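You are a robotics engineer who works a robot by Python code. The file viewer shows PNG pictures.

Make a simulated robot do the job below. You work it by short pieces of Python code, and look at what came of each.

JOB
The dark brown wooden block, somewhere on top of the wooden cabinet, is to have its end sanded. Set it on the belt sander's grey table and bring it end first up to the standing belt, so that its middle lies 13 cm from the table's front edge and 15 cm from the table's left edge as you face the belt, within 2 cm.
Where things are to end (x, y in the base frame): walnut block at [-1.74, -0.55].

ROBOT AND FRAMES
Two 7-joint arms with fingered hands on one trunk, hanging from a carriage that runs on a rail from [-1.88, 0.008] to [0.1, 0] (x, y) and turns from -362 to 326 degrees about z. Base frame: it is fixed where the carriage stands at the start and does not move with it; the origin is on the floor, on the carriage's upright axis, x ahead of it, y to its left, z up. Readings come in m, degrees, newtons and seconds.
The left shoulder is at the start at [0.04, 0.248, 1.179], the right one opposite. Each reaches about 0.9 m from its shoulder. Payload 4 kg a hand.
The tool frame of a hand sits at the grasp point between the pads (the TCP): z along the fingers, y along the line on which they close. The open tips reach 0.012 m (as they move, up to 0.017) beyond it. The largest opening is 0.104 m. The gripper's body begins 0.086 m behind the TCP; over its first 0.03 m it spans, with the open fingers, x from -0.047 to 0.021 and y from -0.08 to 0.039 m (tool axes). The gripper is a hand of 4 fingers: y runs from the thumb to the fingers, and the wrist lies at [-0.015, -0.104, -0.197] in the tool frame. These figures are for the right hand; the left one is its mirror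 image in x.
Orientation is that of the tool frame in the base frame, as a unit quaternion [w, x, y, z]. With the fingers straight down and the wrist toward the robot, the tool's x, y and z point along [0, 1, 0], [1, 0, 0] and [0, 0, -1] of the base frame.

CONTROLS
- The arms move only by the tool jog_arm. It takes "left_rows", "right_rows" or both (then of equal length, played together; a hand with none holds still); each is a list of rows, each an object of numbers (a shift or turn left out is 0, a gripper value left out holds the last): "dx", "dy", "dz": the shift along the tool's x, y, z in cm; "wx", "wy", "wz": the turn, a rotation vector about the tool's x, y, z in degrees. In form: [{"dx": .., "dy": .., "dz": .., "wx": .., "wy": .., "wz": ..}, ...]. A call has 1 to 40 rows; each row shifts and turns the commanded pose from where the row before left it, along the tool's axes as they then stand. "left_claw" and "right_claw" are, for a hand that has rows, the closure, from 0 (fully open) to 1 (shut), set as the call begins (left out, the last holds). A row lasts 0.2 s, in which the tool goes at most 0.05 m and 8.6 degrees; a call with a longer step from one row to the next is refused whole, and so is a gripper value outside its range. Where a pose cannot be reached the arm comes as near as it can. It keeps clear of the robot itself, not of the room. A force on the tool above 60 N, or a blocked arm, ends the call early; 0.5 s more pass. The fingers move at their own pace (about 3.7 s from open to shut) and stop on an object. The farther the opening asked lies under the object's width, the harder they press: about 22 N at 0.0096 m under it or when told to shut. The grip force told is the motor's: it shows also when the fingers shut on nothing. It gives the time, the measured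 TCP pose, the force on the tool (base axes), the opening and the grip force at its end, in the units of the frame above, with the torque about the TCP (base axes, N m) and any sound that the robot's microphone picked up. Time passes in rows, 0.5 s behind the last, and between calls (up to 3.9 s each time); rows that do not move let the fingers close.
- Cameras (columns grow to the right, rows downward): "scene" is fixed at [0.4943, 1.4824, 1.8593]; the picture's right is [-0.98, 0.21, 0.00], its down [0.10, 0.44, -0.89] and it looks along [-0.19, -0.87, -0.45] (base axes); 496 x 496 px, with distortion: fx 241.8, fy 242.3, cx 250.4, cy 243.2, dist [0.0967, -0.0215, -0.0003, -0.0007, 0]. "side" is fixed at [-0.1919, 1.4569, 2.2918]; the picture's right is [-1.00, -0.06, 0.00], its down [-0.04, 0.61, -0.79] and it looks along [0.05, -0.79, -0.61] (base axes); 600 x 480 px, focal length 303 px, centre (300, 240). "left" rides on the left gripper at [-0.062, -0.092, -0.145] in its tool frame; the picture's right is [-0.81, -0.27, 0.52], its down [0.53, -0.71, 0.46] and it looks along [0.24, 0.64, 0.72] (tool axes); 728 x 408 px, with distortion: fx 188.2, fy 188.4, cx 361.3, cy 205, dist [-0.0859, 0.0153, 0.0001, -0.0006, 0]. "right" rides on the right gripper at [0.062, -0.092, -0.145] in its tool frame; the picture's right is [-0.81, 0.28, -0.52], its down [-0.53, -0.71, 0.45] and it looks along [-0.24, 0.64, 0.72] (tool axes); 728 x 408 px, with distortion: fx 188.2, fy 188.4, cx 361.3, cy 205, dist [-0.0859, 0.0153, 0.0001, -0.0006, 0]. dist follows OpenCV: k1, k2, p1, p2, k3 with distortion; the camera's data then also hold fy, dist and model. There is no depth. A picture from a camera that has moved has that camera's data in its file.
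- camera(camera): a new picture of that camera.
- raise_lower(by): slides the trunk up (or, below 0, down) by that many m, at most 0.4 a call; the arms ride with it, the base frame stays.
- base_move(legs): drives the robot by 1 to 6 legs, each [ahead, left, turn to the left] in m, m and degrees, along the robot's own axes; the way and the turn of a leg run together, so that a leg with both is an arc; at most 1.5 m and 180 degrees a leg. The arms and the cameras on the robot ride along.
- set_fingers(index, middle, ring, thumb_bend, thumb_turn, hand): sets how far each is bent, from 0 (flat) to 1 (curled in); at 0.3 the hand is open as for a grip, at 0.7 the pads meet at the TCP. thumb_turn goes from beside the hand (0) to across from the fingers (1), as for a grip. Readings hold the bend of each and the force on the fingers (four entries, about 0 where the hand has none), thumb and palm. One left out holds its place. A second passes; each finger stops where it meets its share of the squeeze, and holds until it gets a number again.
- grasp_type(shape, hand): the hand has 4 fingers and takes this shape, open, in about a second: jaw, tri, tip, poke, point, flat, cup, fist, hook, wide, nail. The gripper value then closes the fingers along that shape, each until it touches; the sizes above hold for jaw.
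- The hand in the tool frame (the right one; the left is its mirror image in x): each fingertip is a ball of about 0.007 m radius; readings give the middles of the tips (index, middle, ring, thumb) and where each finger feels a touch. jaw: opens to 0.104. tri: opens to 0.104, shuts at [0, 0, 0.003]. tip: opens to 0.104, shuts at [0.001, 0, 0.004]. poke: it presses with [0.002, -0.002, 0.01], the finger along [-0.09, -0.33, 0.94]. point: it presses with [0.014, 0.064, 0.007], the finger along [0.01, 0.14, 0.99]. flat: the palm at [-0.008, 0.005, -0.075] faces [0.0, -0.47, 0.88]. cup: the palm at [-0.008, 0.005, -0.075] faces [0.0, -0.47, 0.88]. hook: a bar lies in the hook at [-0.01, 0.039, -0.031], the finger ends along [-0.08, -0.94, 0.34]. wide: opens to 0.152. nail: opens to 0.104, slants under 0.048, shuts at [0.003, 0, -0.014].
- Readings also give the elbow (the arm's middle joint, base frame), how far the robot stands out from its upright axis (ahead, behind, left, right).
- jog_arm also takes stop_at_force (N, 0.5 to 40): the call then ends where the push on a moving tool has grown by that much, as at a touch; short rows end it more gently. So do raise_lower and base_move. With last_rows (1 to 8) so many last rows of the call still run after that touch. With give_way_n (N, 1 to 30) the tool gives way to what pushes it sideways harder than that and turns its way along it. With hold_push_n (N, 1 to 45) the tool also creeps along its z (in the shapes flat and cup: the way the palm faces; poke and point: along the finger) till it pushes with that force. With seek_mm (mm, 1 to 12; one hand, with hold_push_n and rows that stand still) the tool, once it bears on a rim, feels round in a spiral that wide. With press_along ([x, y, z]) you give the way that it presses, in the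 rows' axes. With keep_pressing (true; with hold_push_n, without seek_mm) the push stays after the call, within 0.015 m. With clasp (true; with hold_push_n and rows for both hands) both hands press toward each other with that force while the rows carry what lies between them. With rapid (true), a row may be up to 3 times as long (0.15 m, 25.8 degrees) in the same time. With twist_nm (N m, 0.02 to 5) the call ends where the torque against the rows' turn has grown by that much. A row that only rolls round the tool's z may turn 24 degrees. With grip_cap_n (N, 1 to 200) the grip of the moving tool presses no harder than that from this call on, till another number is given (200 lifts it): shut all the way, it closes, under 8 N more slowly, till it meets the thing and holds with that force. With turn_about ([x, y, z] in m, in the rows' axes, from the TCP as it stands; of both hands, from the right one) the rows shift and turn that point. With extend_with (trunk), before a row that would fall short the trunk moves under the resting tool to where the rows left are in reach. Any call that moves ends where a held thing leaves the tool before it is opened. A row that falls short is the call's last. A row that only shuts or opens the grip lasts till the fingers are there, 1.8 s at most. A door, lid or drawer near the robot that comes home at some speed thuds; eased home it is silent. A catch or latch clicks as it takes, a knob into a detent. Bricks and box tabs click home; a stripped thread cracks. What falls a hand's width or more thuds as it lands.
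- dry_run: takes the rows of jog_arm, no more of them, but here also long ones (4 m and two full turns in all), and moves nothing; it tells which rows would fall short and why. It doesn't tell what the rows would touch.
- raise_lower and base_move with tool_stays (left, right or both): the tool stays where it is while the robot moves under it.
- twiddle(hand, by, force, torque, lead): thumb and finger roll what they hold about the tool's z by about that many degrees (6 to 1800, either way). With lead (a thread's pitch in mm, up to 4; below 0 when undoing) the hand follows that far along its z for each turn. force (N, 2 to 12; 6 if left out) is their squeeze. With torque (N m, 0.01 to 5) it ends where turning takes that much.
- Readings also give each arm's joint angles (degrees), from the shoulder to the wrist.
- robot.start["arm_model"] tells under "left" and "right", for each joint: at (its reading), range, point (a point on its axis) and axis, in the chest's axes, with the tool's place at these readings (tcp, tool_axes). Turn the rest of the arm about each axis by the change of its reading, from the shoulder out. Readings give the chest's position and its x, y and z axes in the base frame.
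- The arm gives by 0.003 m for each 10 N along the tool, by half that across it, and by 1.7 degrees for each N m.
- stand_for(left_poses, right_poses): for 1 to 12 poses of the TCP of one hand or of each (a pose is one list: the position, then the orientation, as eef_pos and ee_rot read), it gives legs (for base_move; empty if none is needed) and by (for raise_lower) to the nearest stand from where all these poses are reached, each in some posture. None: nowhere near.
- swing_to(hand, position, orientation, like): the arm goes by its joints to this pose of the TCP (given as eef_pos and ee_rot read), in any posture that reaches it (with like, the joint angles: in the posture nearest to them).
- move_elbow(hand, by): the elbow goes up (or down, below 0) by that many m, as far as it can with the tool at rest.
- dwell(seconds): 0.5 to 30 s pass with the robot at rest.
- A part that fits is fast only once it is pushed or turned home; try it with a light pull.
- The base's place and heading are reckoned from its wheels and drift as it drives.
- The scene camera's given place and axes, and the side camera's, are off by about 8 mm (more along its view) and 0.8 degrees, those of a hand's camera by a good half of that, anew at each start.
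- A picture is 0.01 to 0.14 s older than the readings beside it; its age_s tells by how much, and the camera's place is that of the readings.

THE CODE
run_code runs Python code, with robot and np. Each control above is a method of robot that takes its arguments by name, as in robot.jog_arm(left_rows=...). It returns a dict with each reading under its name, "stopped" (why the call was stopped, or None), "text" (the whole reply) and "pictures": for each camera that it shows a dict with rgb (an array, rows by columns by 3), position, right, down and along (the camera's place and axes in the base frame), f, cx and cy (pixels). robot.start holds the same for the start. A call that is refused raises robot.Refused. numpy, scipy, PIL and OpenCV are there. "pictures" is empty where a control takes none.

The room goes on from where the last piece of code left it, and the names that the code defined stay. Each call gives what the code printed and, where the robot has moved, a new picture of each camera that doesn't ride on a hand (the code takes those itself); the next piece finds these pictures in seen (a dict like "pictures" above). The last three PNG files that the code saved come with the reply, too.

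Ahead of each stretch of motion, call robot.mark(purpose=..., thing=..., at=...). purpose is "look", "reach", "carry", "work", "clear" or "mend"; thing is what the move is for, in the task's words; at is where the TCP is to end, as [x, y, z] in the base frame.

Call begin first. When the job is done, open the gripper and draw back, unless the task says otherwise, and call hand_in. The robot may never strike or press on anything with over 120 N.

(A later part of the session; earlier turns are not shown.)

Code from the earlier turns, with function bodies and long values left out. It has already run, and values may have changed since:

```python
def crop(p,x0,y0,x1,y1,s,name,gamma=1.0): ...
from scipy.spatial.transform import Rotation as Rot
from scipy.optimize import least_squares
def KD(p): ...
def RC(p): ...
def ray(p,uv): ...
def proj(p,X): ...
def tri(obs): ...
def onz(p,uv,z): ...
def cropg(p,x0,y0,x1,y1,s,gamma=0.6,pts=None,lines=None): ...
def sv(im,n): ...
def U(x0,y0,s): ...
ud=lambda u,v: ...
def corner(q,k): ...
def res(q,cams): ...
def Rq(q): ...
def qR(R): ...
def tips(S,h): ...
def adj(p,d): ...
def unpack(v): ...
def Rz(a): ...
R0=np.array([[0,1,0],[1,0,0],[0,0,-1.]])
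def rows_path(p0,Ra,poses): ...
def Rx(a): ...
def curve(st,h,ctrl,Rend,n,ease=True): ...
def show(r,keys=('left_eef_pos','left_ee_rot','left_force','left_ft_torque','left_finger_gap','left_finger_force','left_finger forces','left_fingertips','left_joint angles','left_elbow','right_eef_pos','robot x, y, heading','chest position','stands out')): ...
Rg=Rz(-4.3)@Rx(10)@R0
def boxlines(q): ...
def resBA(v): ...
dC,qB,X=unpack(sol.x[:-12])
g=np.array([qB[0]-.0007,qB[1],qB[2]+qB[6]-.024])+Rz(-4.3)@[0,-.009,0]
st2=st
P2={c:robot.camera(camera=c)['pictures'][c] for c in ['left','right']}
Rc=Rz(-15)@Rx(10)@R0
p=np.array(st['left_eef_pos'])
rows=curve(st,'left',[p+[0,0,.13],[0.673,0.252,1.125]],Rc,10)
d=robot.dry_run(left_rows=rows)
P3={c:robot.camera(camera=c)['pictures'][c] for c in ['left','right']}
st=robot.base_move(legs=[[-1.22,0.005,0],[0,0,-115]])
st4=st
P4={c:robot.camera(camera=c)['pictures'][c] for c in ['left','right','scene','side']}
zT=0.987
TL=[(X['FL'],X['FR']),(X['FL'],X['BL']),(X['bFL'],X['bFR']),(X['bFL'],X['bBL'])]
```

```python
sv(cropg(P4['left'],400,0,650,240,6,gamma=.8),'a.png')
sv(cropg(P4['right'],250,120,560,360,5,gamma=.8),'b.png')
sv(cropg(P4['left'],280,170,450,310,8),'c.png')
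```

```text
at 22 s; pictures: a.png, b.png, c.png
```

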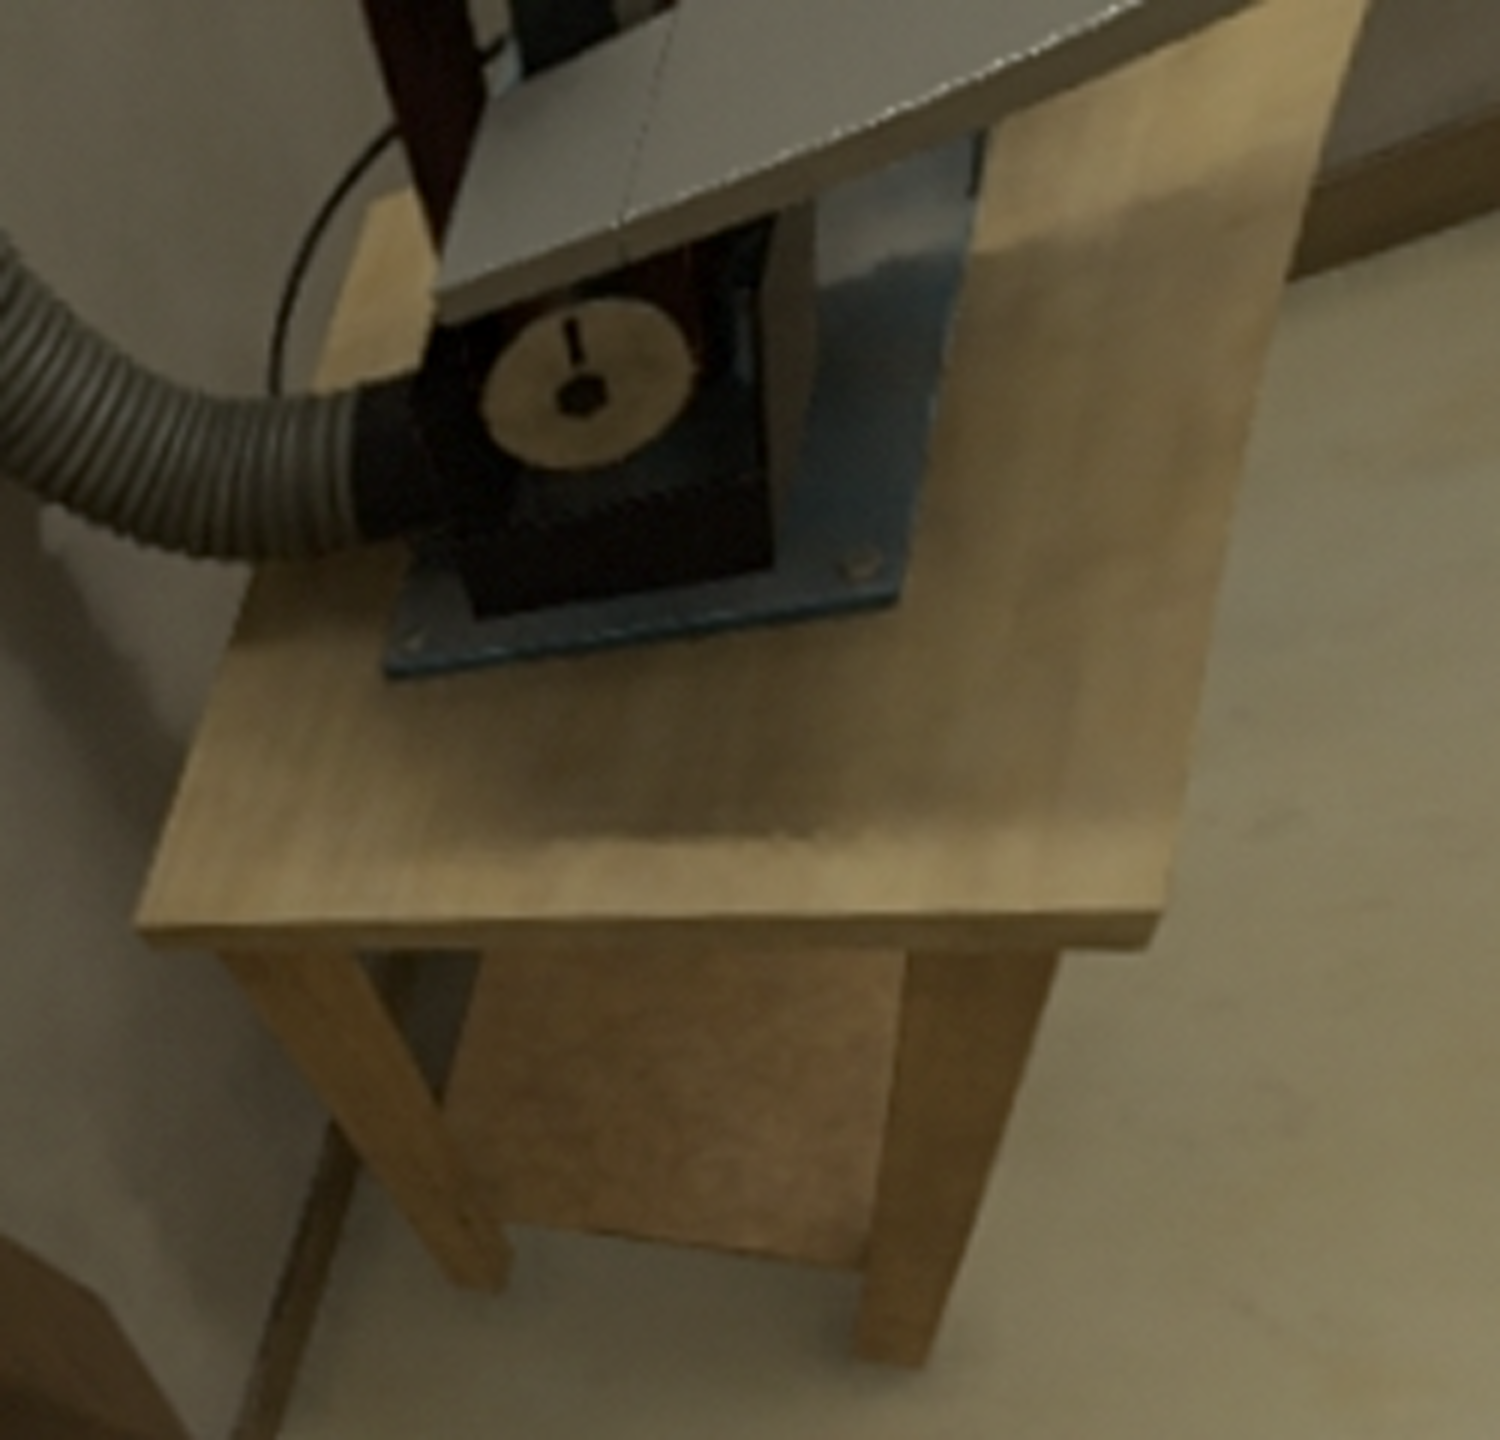

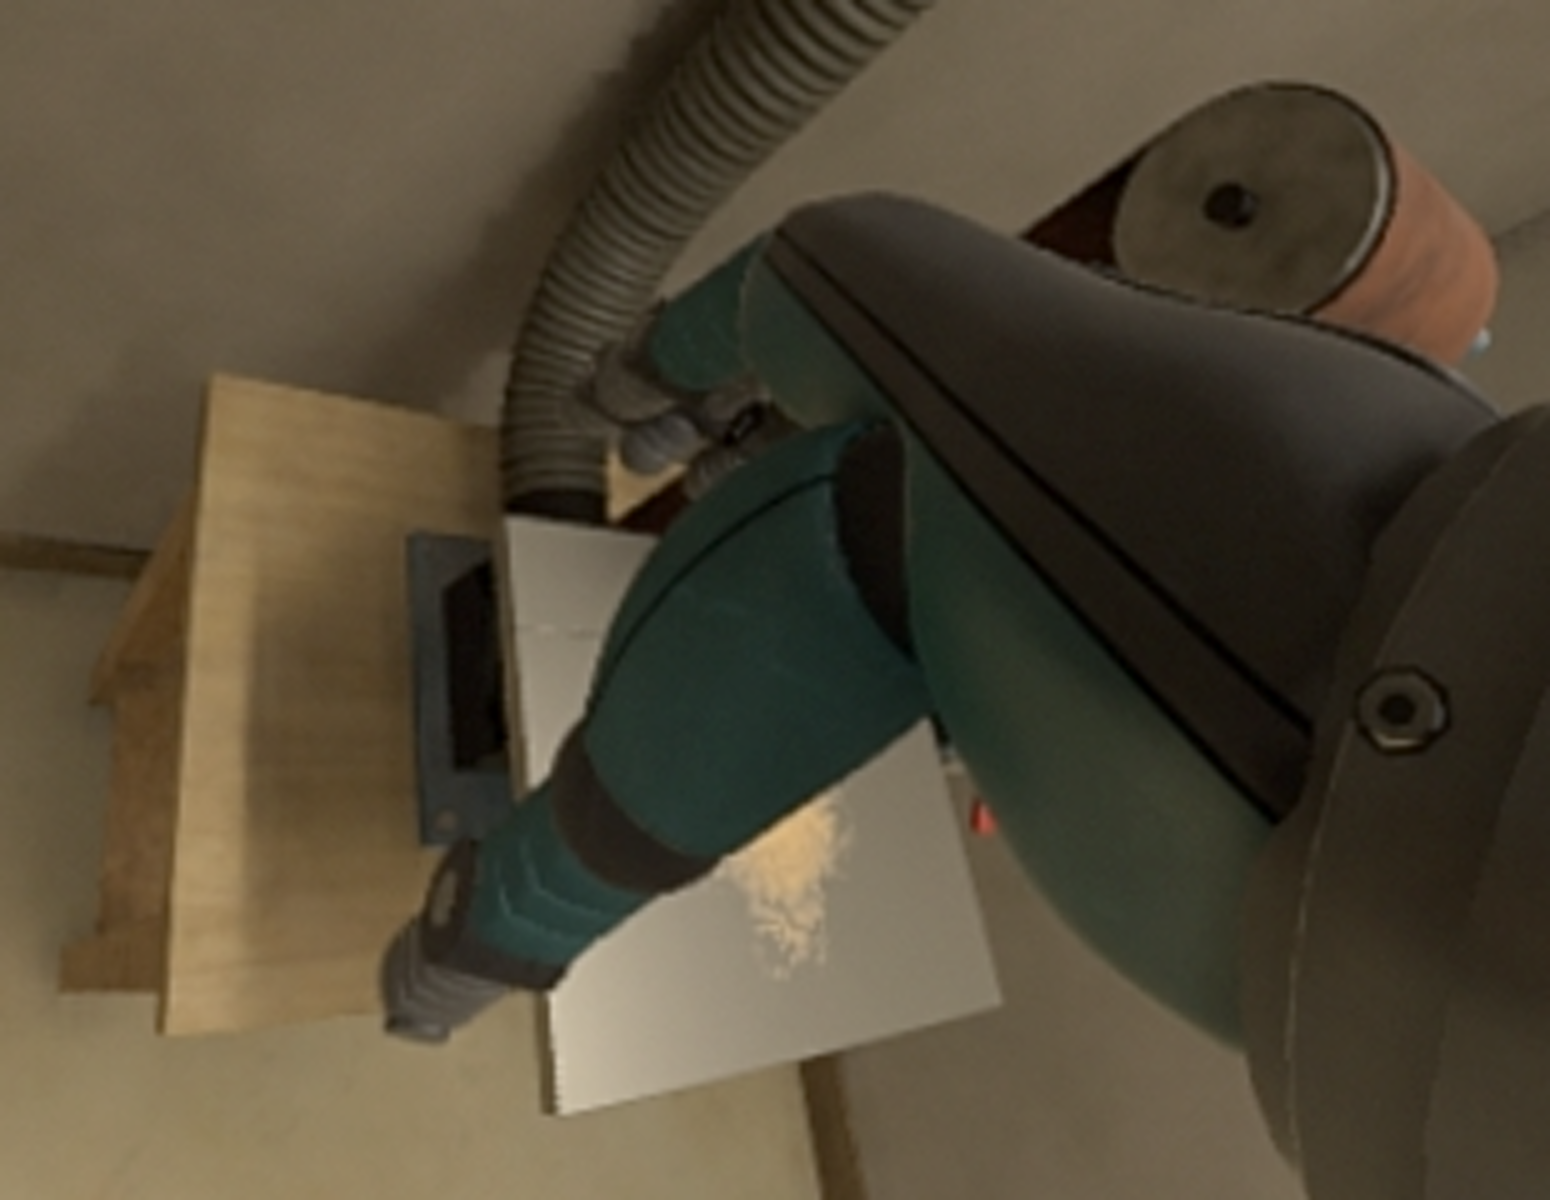

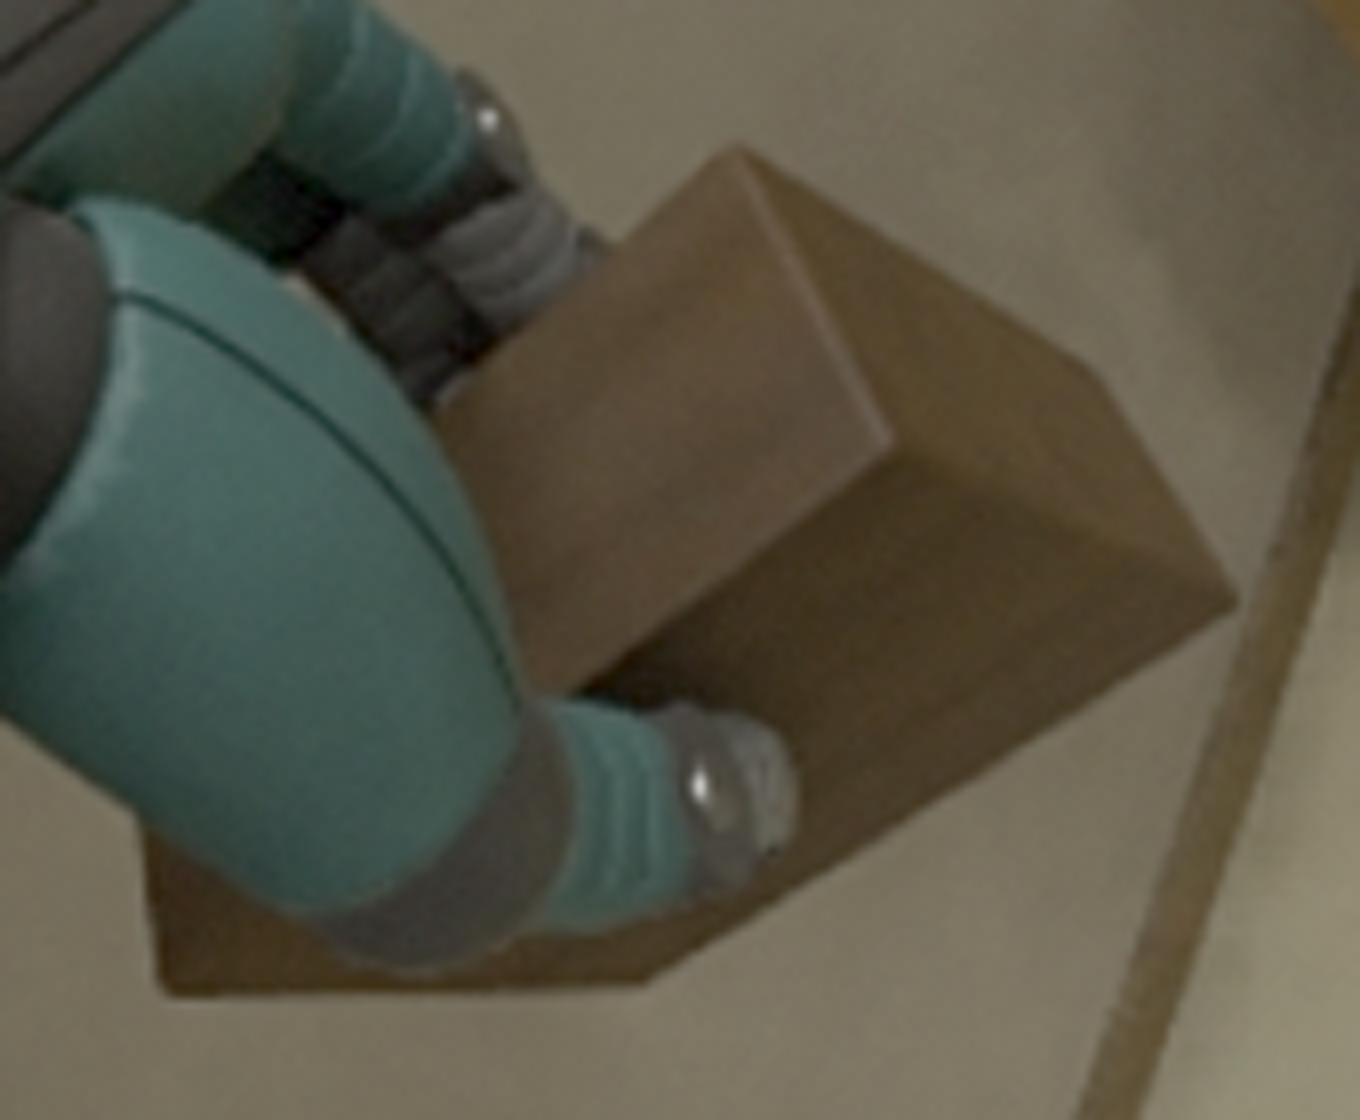

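```python
l4=adj(P4['left'],dC['left']);r4=adj(P4['right'],dC['right'])
a4=U(400,0,6);b4=U(250,120,5);c8=U(280,170,8)
pS={'BL':{'l4':a4(434,296),'r4':b4(505,516)},'seam':{'l4':a4(620,222),'r4':b4(515,628)},
'bBL':{'l4':a4(133,925),'r4':b4(212,372)},'bFL':{'l4':a4(1165,909),'r4':b4(164,1035)},
'plB':{'l4':a4(383,666),'r4':b4(409,534)},'plF':{'l4':a4(902,592),'r4':b4(424,847)},'bolt':{'l4':a4(860,560),'r4':b4(448,820)},
'foot':{'l4':a4(923,1367),'r4':b4(56,991)},'footB':{'l4':a4(503,1294),'r4':b4(88,702)}}
for n,o in pS.items(): print(n,tri([(l4,o['l4']),(r4,o['r4'])]))
zT=tri([(l4,pS['BL']['l4']),(r4,pS['BL']['r4'])])[0][2]
print('FL',onz(r4,b4(558,1115),zT),'FR',onz(r4,b4(1003,1002),zT),'R edge',onz(r4,b4(930,720),zT),'notch',onz(l4,a4(487,100),zT),onz(l4,a4(678,5),zT))
o,d=ray(r4,b4(1245,203));print([o+d*t for t in(.25,.3,.35)])
# block in the tool frame
def toolcam(p,st,h='left'):
    R=Rq(st[h+'_ee_rot']);q=dict(p)
    q['position']=R.T@(p['position']-np.array(st[h+'_eef_pos']))
    for k in('right','down','along'): q[k]=R.T@p[k]
    return q
dims=qB[4:7].copy()
def bc(k,dims): return np.array([k[0]*dims[0]/2,k[1]*dims[1]/2,(k[2]-.5)*dims[2]])
Rtb0=(Rx(10)@R0).T
def fit_held(p,st,obs):
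    tc=toolcam(adj(p,dC['left']),st)
    def f(v):
        R=Rtb0@Rot.from_rotvec(v[3:6]).as_matrix()
        return np.concatenate([proj(tc,v[:3]+R@bc(k,v[6:]))[0]-uv for k,uv in obs.items()]+[(v[6:]-dims)/.002])
    s=least_squares(f,np.r_[.01,0,.017,0,0,0,dims],x_scale=.01);print('held',s.x[:3],np.degrees(s.x[3:6]),s.x[6:],np.abs(s.fun).max())
    return s.x[:3],Rtb0@Rot.from_rotvec(s.x[3:6]).as_matrix()
c5=U(280,170,5)
tb2,Rtb2=fit_held(P2['left'],st2,{(1,-1,1):c5(461,90),(-1,-1,1):c5(558,276),(1,-1,0):c5(685,234),(-1,-1,0):c5(774,378),(-1,1,0):c5(402,614),(-1,1,1):c5(99,617)})
tb,Rtb=fit_held(P4['left'],st4,{(1,-1,1):c8(738,140),(-1,-1,1):c8(895,443),(1,-1,0):c8(1096,368),(-1,-1,0):c8(1243,605),(-1,1,0):c8(645,987),(-1,1,1):c8(161,999)})
```

```text
BL (array([-1.5951, -0.6634,  0.9748]), [array([-1.5,  0. ]), array([-0.1,  1.2])])
seam (array([-1.594 , -0.6079,  0.9767]), [array([-1.5,  0.2]), array([-0.1,  1.1])])
bBL (array([-1.5047, -0.875 ,  0.7244]), [array([-0.6, -0.1]), array([-0.1,  0.6])])
bFL (array([-1.5008, -0.4523,  0.7264]), [array([-1.5, -0.1]), array([-0.1,  0.9])])
plB (array([-1.648 , -0.756 ,  0.7473]), [array([-0.4, -0. ]), array([-0. ,  0.3])])
plF (array([-1.6545, -0.5421,  0.735 ]), [array([-1.1,  0. ]), array([-0. ,  0.8])])
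bolt (array([-1.6692, -0.5576,  0.7423]), [array([-0.9,  0. ]), array([-0. ,  0.6])])
foot (array([-1.5166, -0.474 ,  0.0166]), [array([-0.6, -0.2]), array([-0.1,  0.5])])
footB (array([-1.5237, -0.8094, -0.0146]), [array([-0.8, -0.2]), array([-0.1,  0.7])])
FL [-1.5944 -0.4226  0.9748] FR [-1.8712 -0.4213  0.9748] R edge [-1.8729 -0.5711  0.9748] notch [-1.6918 -0.6619  0.9748] [-1.6918 -0.6058  0.9748]
[array([-1.5998, -0.6036,  1.2925]), array([-1.643 , -0.6275,  1.2845]), array([-1.6862, -0.6513,  1.2766])]
held [ 0.0051 -0.0044  0.0169] [-0.059  -2.0805  1.0258] [0.0375 0.107  0.0829] 0.5714283534705942
held [ 0.0046 -0.0059  0.0173] [-0.03   -2.2118  1.2985] [0.0379 0.1071 0.0825] 0.4528728227553529
at 22 s; pictures: none, as the robot has not moved
```

```python
def tcp_for(center,yaw):
    Rb_=Rz(180+yaw);Rt=Rb_@Rtb.T
    return np.array(center)-Rt@tb,Rt
pS0,Rp=tcp_for([-1.744,-0.515,zT+dims[2]/2],0)
print(pS0,qR(Rp))
robot.mark(purpose='carry',thing='dark brown wooden block',at=[float(v) for v in pS0])
st=robot.base_move(legs=[[0,0,-49]]);show(st)
st5=st
P5={c:robot.camera(camera=c)['pictures'][c] for c in ['left','right']}
if st['stopped'] is None:
    hov=pS0+[0,0,.03]
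    rows=curve(st,'left',[hov+[0.01,0.01,.06],hov],Rp,9)
    d=robot.dry_run(left_rows=rows);print(d['text'])
    if 'every row' in d['text']:
        st=robot.jog_arm(left_rows=rows);show(st)
st6=st
P6={c:robot.camera(camera=c)['pictures'][c] for c in ['left','right','side','scene']}
FL=np.array([-1.5944,-.4226,zT]);FR=np.array([-1.8712,-.4213,zT]);BL=np.array([-1.5951,-.6634,zT]);BR=np.array([-1.873,-.606,zT]);SL=np.array([-1.595,-.607,zT])
TL=[(FL,FR),(FL,BL),(FR,BR),(SL,BR)]
sv(cropg(adj(P5['left'],dC['left']),0,0,728,408,2,gamma=.8,lines=TL),'a.png')
sv(cropg(adj(P6['left'],dC['left']),0,0,728,408,2,gamma=.8,lines=TL),'b.png')
sv(cropg(adj(P6['right'],dC['right']),0,0,728,408,2,gamma=.8),'c.png')
```

```text
[-1.7503 -0.5074  1.0318] [-0.04890046944843691, -0.6950523881347076, 0.7133944563599259, -0.0746945210232194]
stopped: None t 24.7
  left_eef_pos [-1.6329, -0.3944, 1.1261]
  left_ee_rot [0.063, 0.709, -0.7, 0.061]
  left_force [0.2, 0.2, -2.5]
  left_ft_torque [-0.01, 0.0, 0.0]
  left_finger_gap 0.0314
  left_finger_force 21.4
  left_finger forces [13.8, 3.6, 3.8, 0.0, 21.2, 0.1]
  left_fingertips [[-0.0063, 0.0224, 0.0035], [0.0111, 0.0228, 0.0032], [0.0282, 0.0218, 0.0005], [-0.0004, -0.0271, 0.0036]]
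  left_joint angles [67.5, 43.2, -37.5, 105.2, 52.7, -100.3, 20.6]
  left_elbow [-1.2855, -0.5118, 1.1075]
  right_eef_pos [-1.7664, -0.0966, 1.1849]
  robot x, y, heading [-1.1382, 0.0053, -164.6]
  chest position [-1.1399, 0.0041, 1.1782]
  stands out [0.708, 0.094, 0.54, 0.431]
every row is in reach
left fingertips at the last pose, as now bent (base frame): [[-1.772, -0.501, 1.055], [-1.774, -0.518, 1.059], [-1.773, -0.535, 1.065], [-1.723, -0.509, 1.059]]
stopped: None t 27.0
  left_eef_pos [-1.7513, -0.5073, 1.0613]
  left_ee_rot [-0.049, -0.694, 0.714, -0.075]
  left_force [-0.1, -0.7, -2.3]
  left_ft_torque [0.02, 0.0, 0.01]
  left_finger_gap 0.0315
  left_finger_force 22.3
  left_finger forces [13.6, 3.6, 3.4, 0.0, 20.6, 0.0]
  left_fingertips [[-0.0063, 0.0224, 0.0035], [0.0111, 0.0228, 0.0032], [0.0273, 0.0226, -0.0001], [-0.0004, -0.0271, 0.0036]]
  left_joint angles [72.6, 33.7, -41.0, 65.7, 49.1, -82.0, -4.4]
  left_elbow [-1.33, -0.4769, 1.1175]
  right_eef_pos [-1.7666, -0.0963, 1.185]
  robot x, y, heading [-1.1382, 0.0053, -164.7]
  chest position [-1.14, 0.0042, 1.1782]
  stands out [0.79, 0.094, 0.491, 0.431]
at 27 s; pictures: scene, side, a.png, b.png, c.png
```

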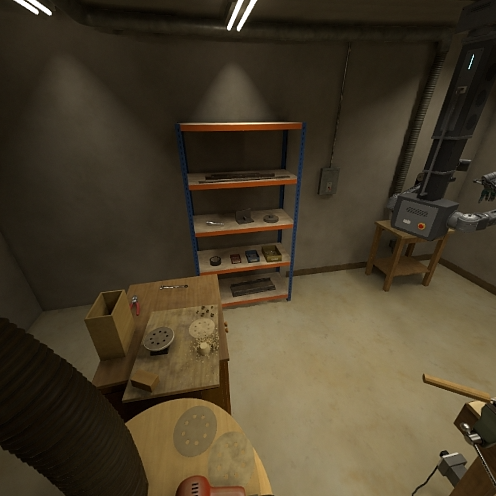

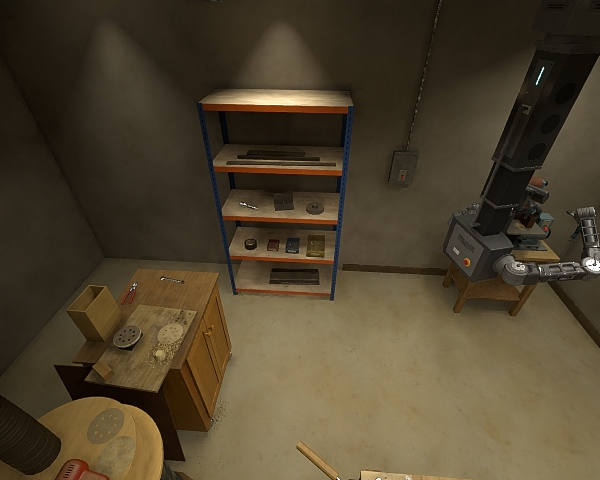

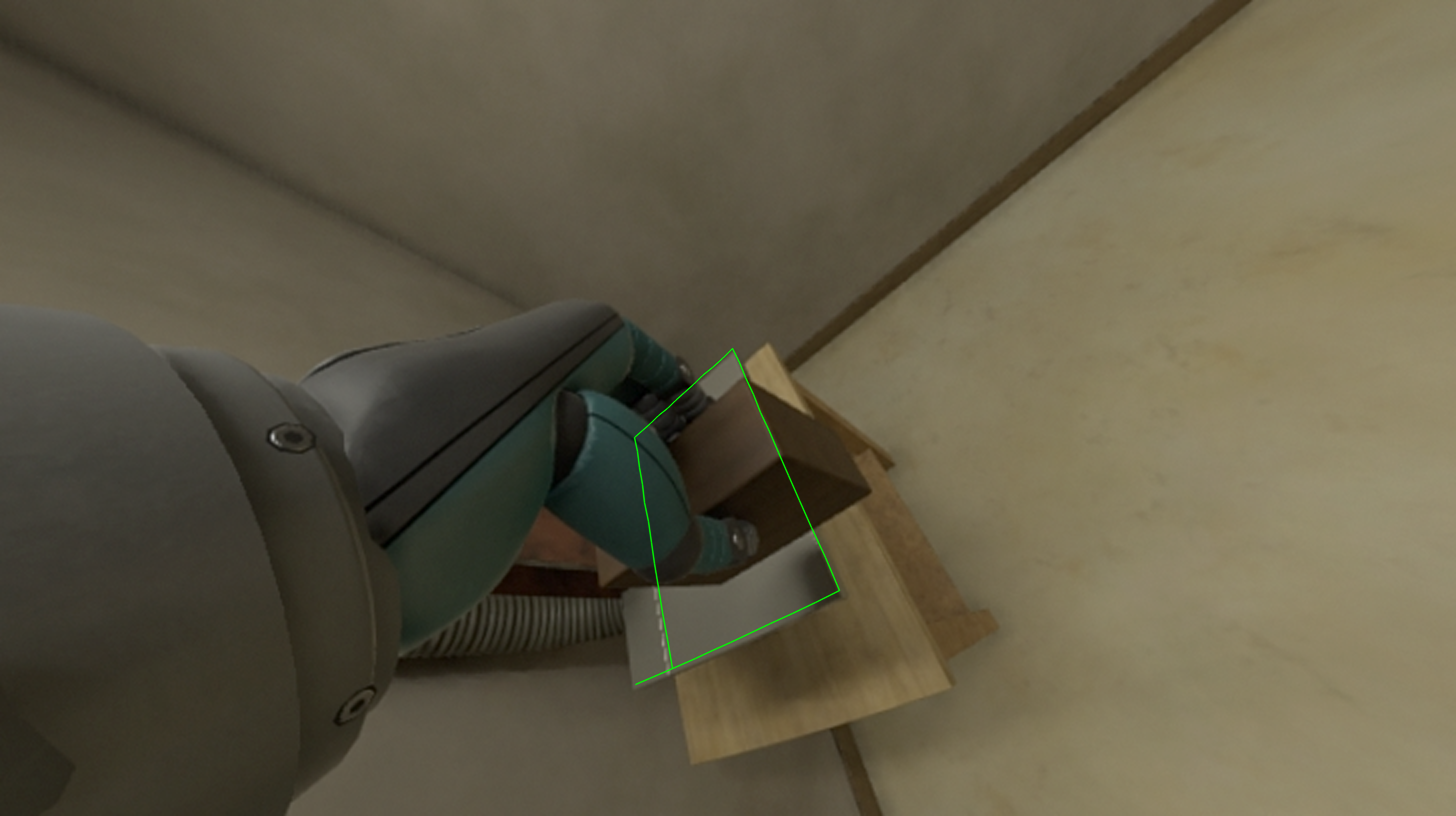

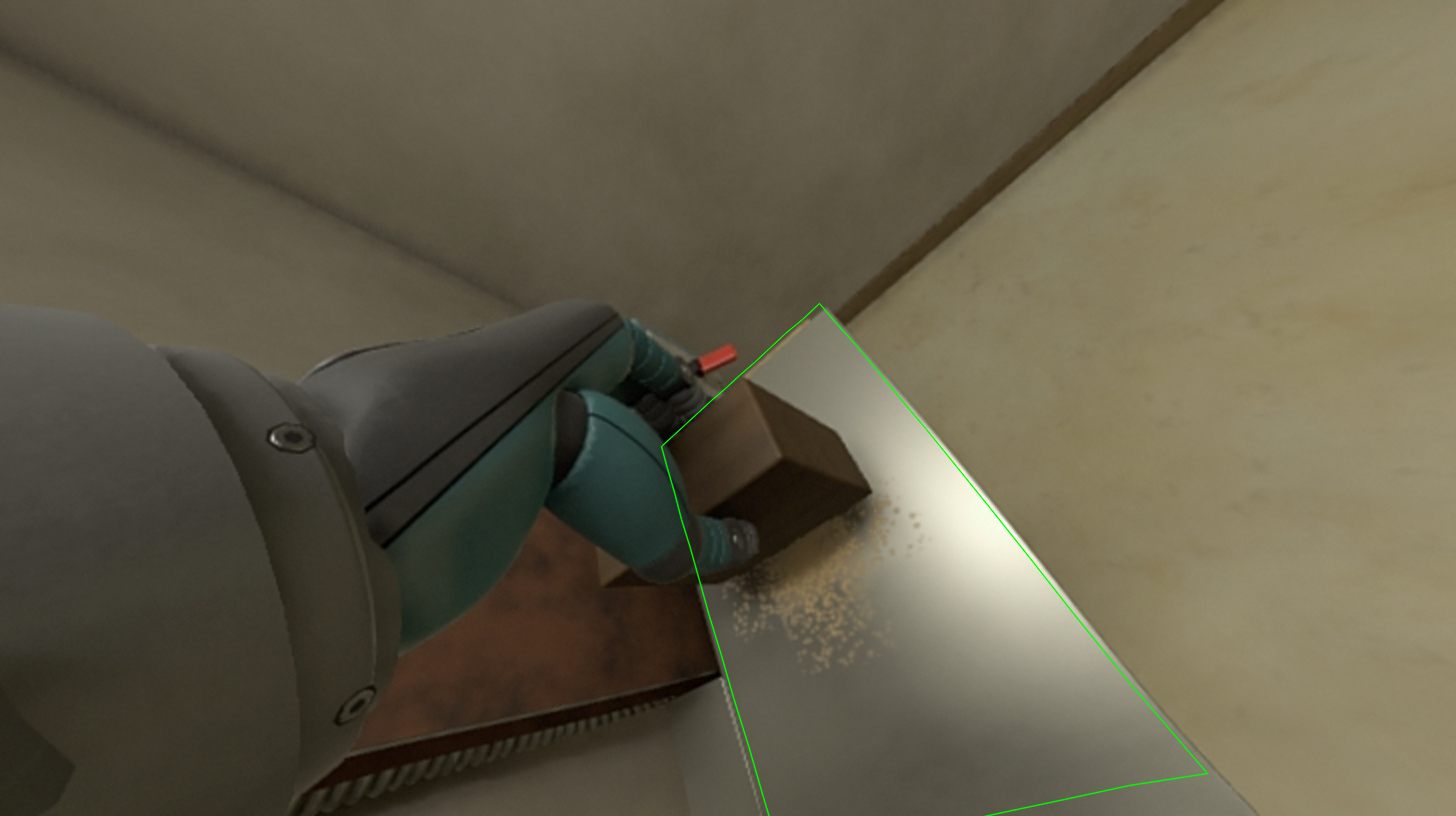

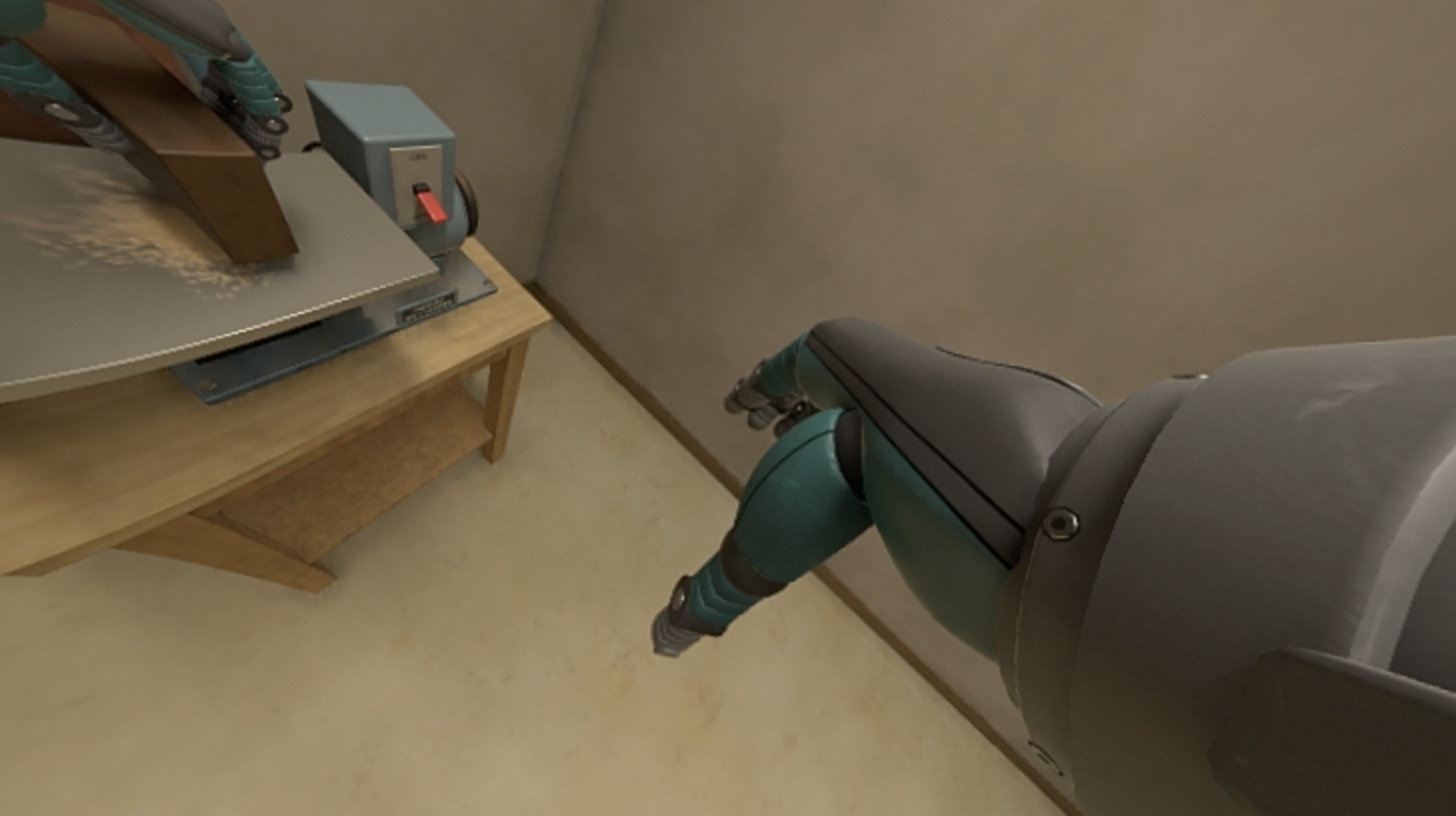

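```python
sv(cropg(P5['left'],280,160,510,390,6,gamma=.7),'a.png')
sv(cropg(P6['left'],280,140,640,408,4,gamma=.7),'b.png')
sv(np.vstack([cropg(P5['right'],0,30,300,220,4,gamma=.7),cropg(P6['right'],0,30,300,220,4,gamma=.7)]),'c.png')
```

```text
at 27 s; pictures: a.png, b.png, c.png
```

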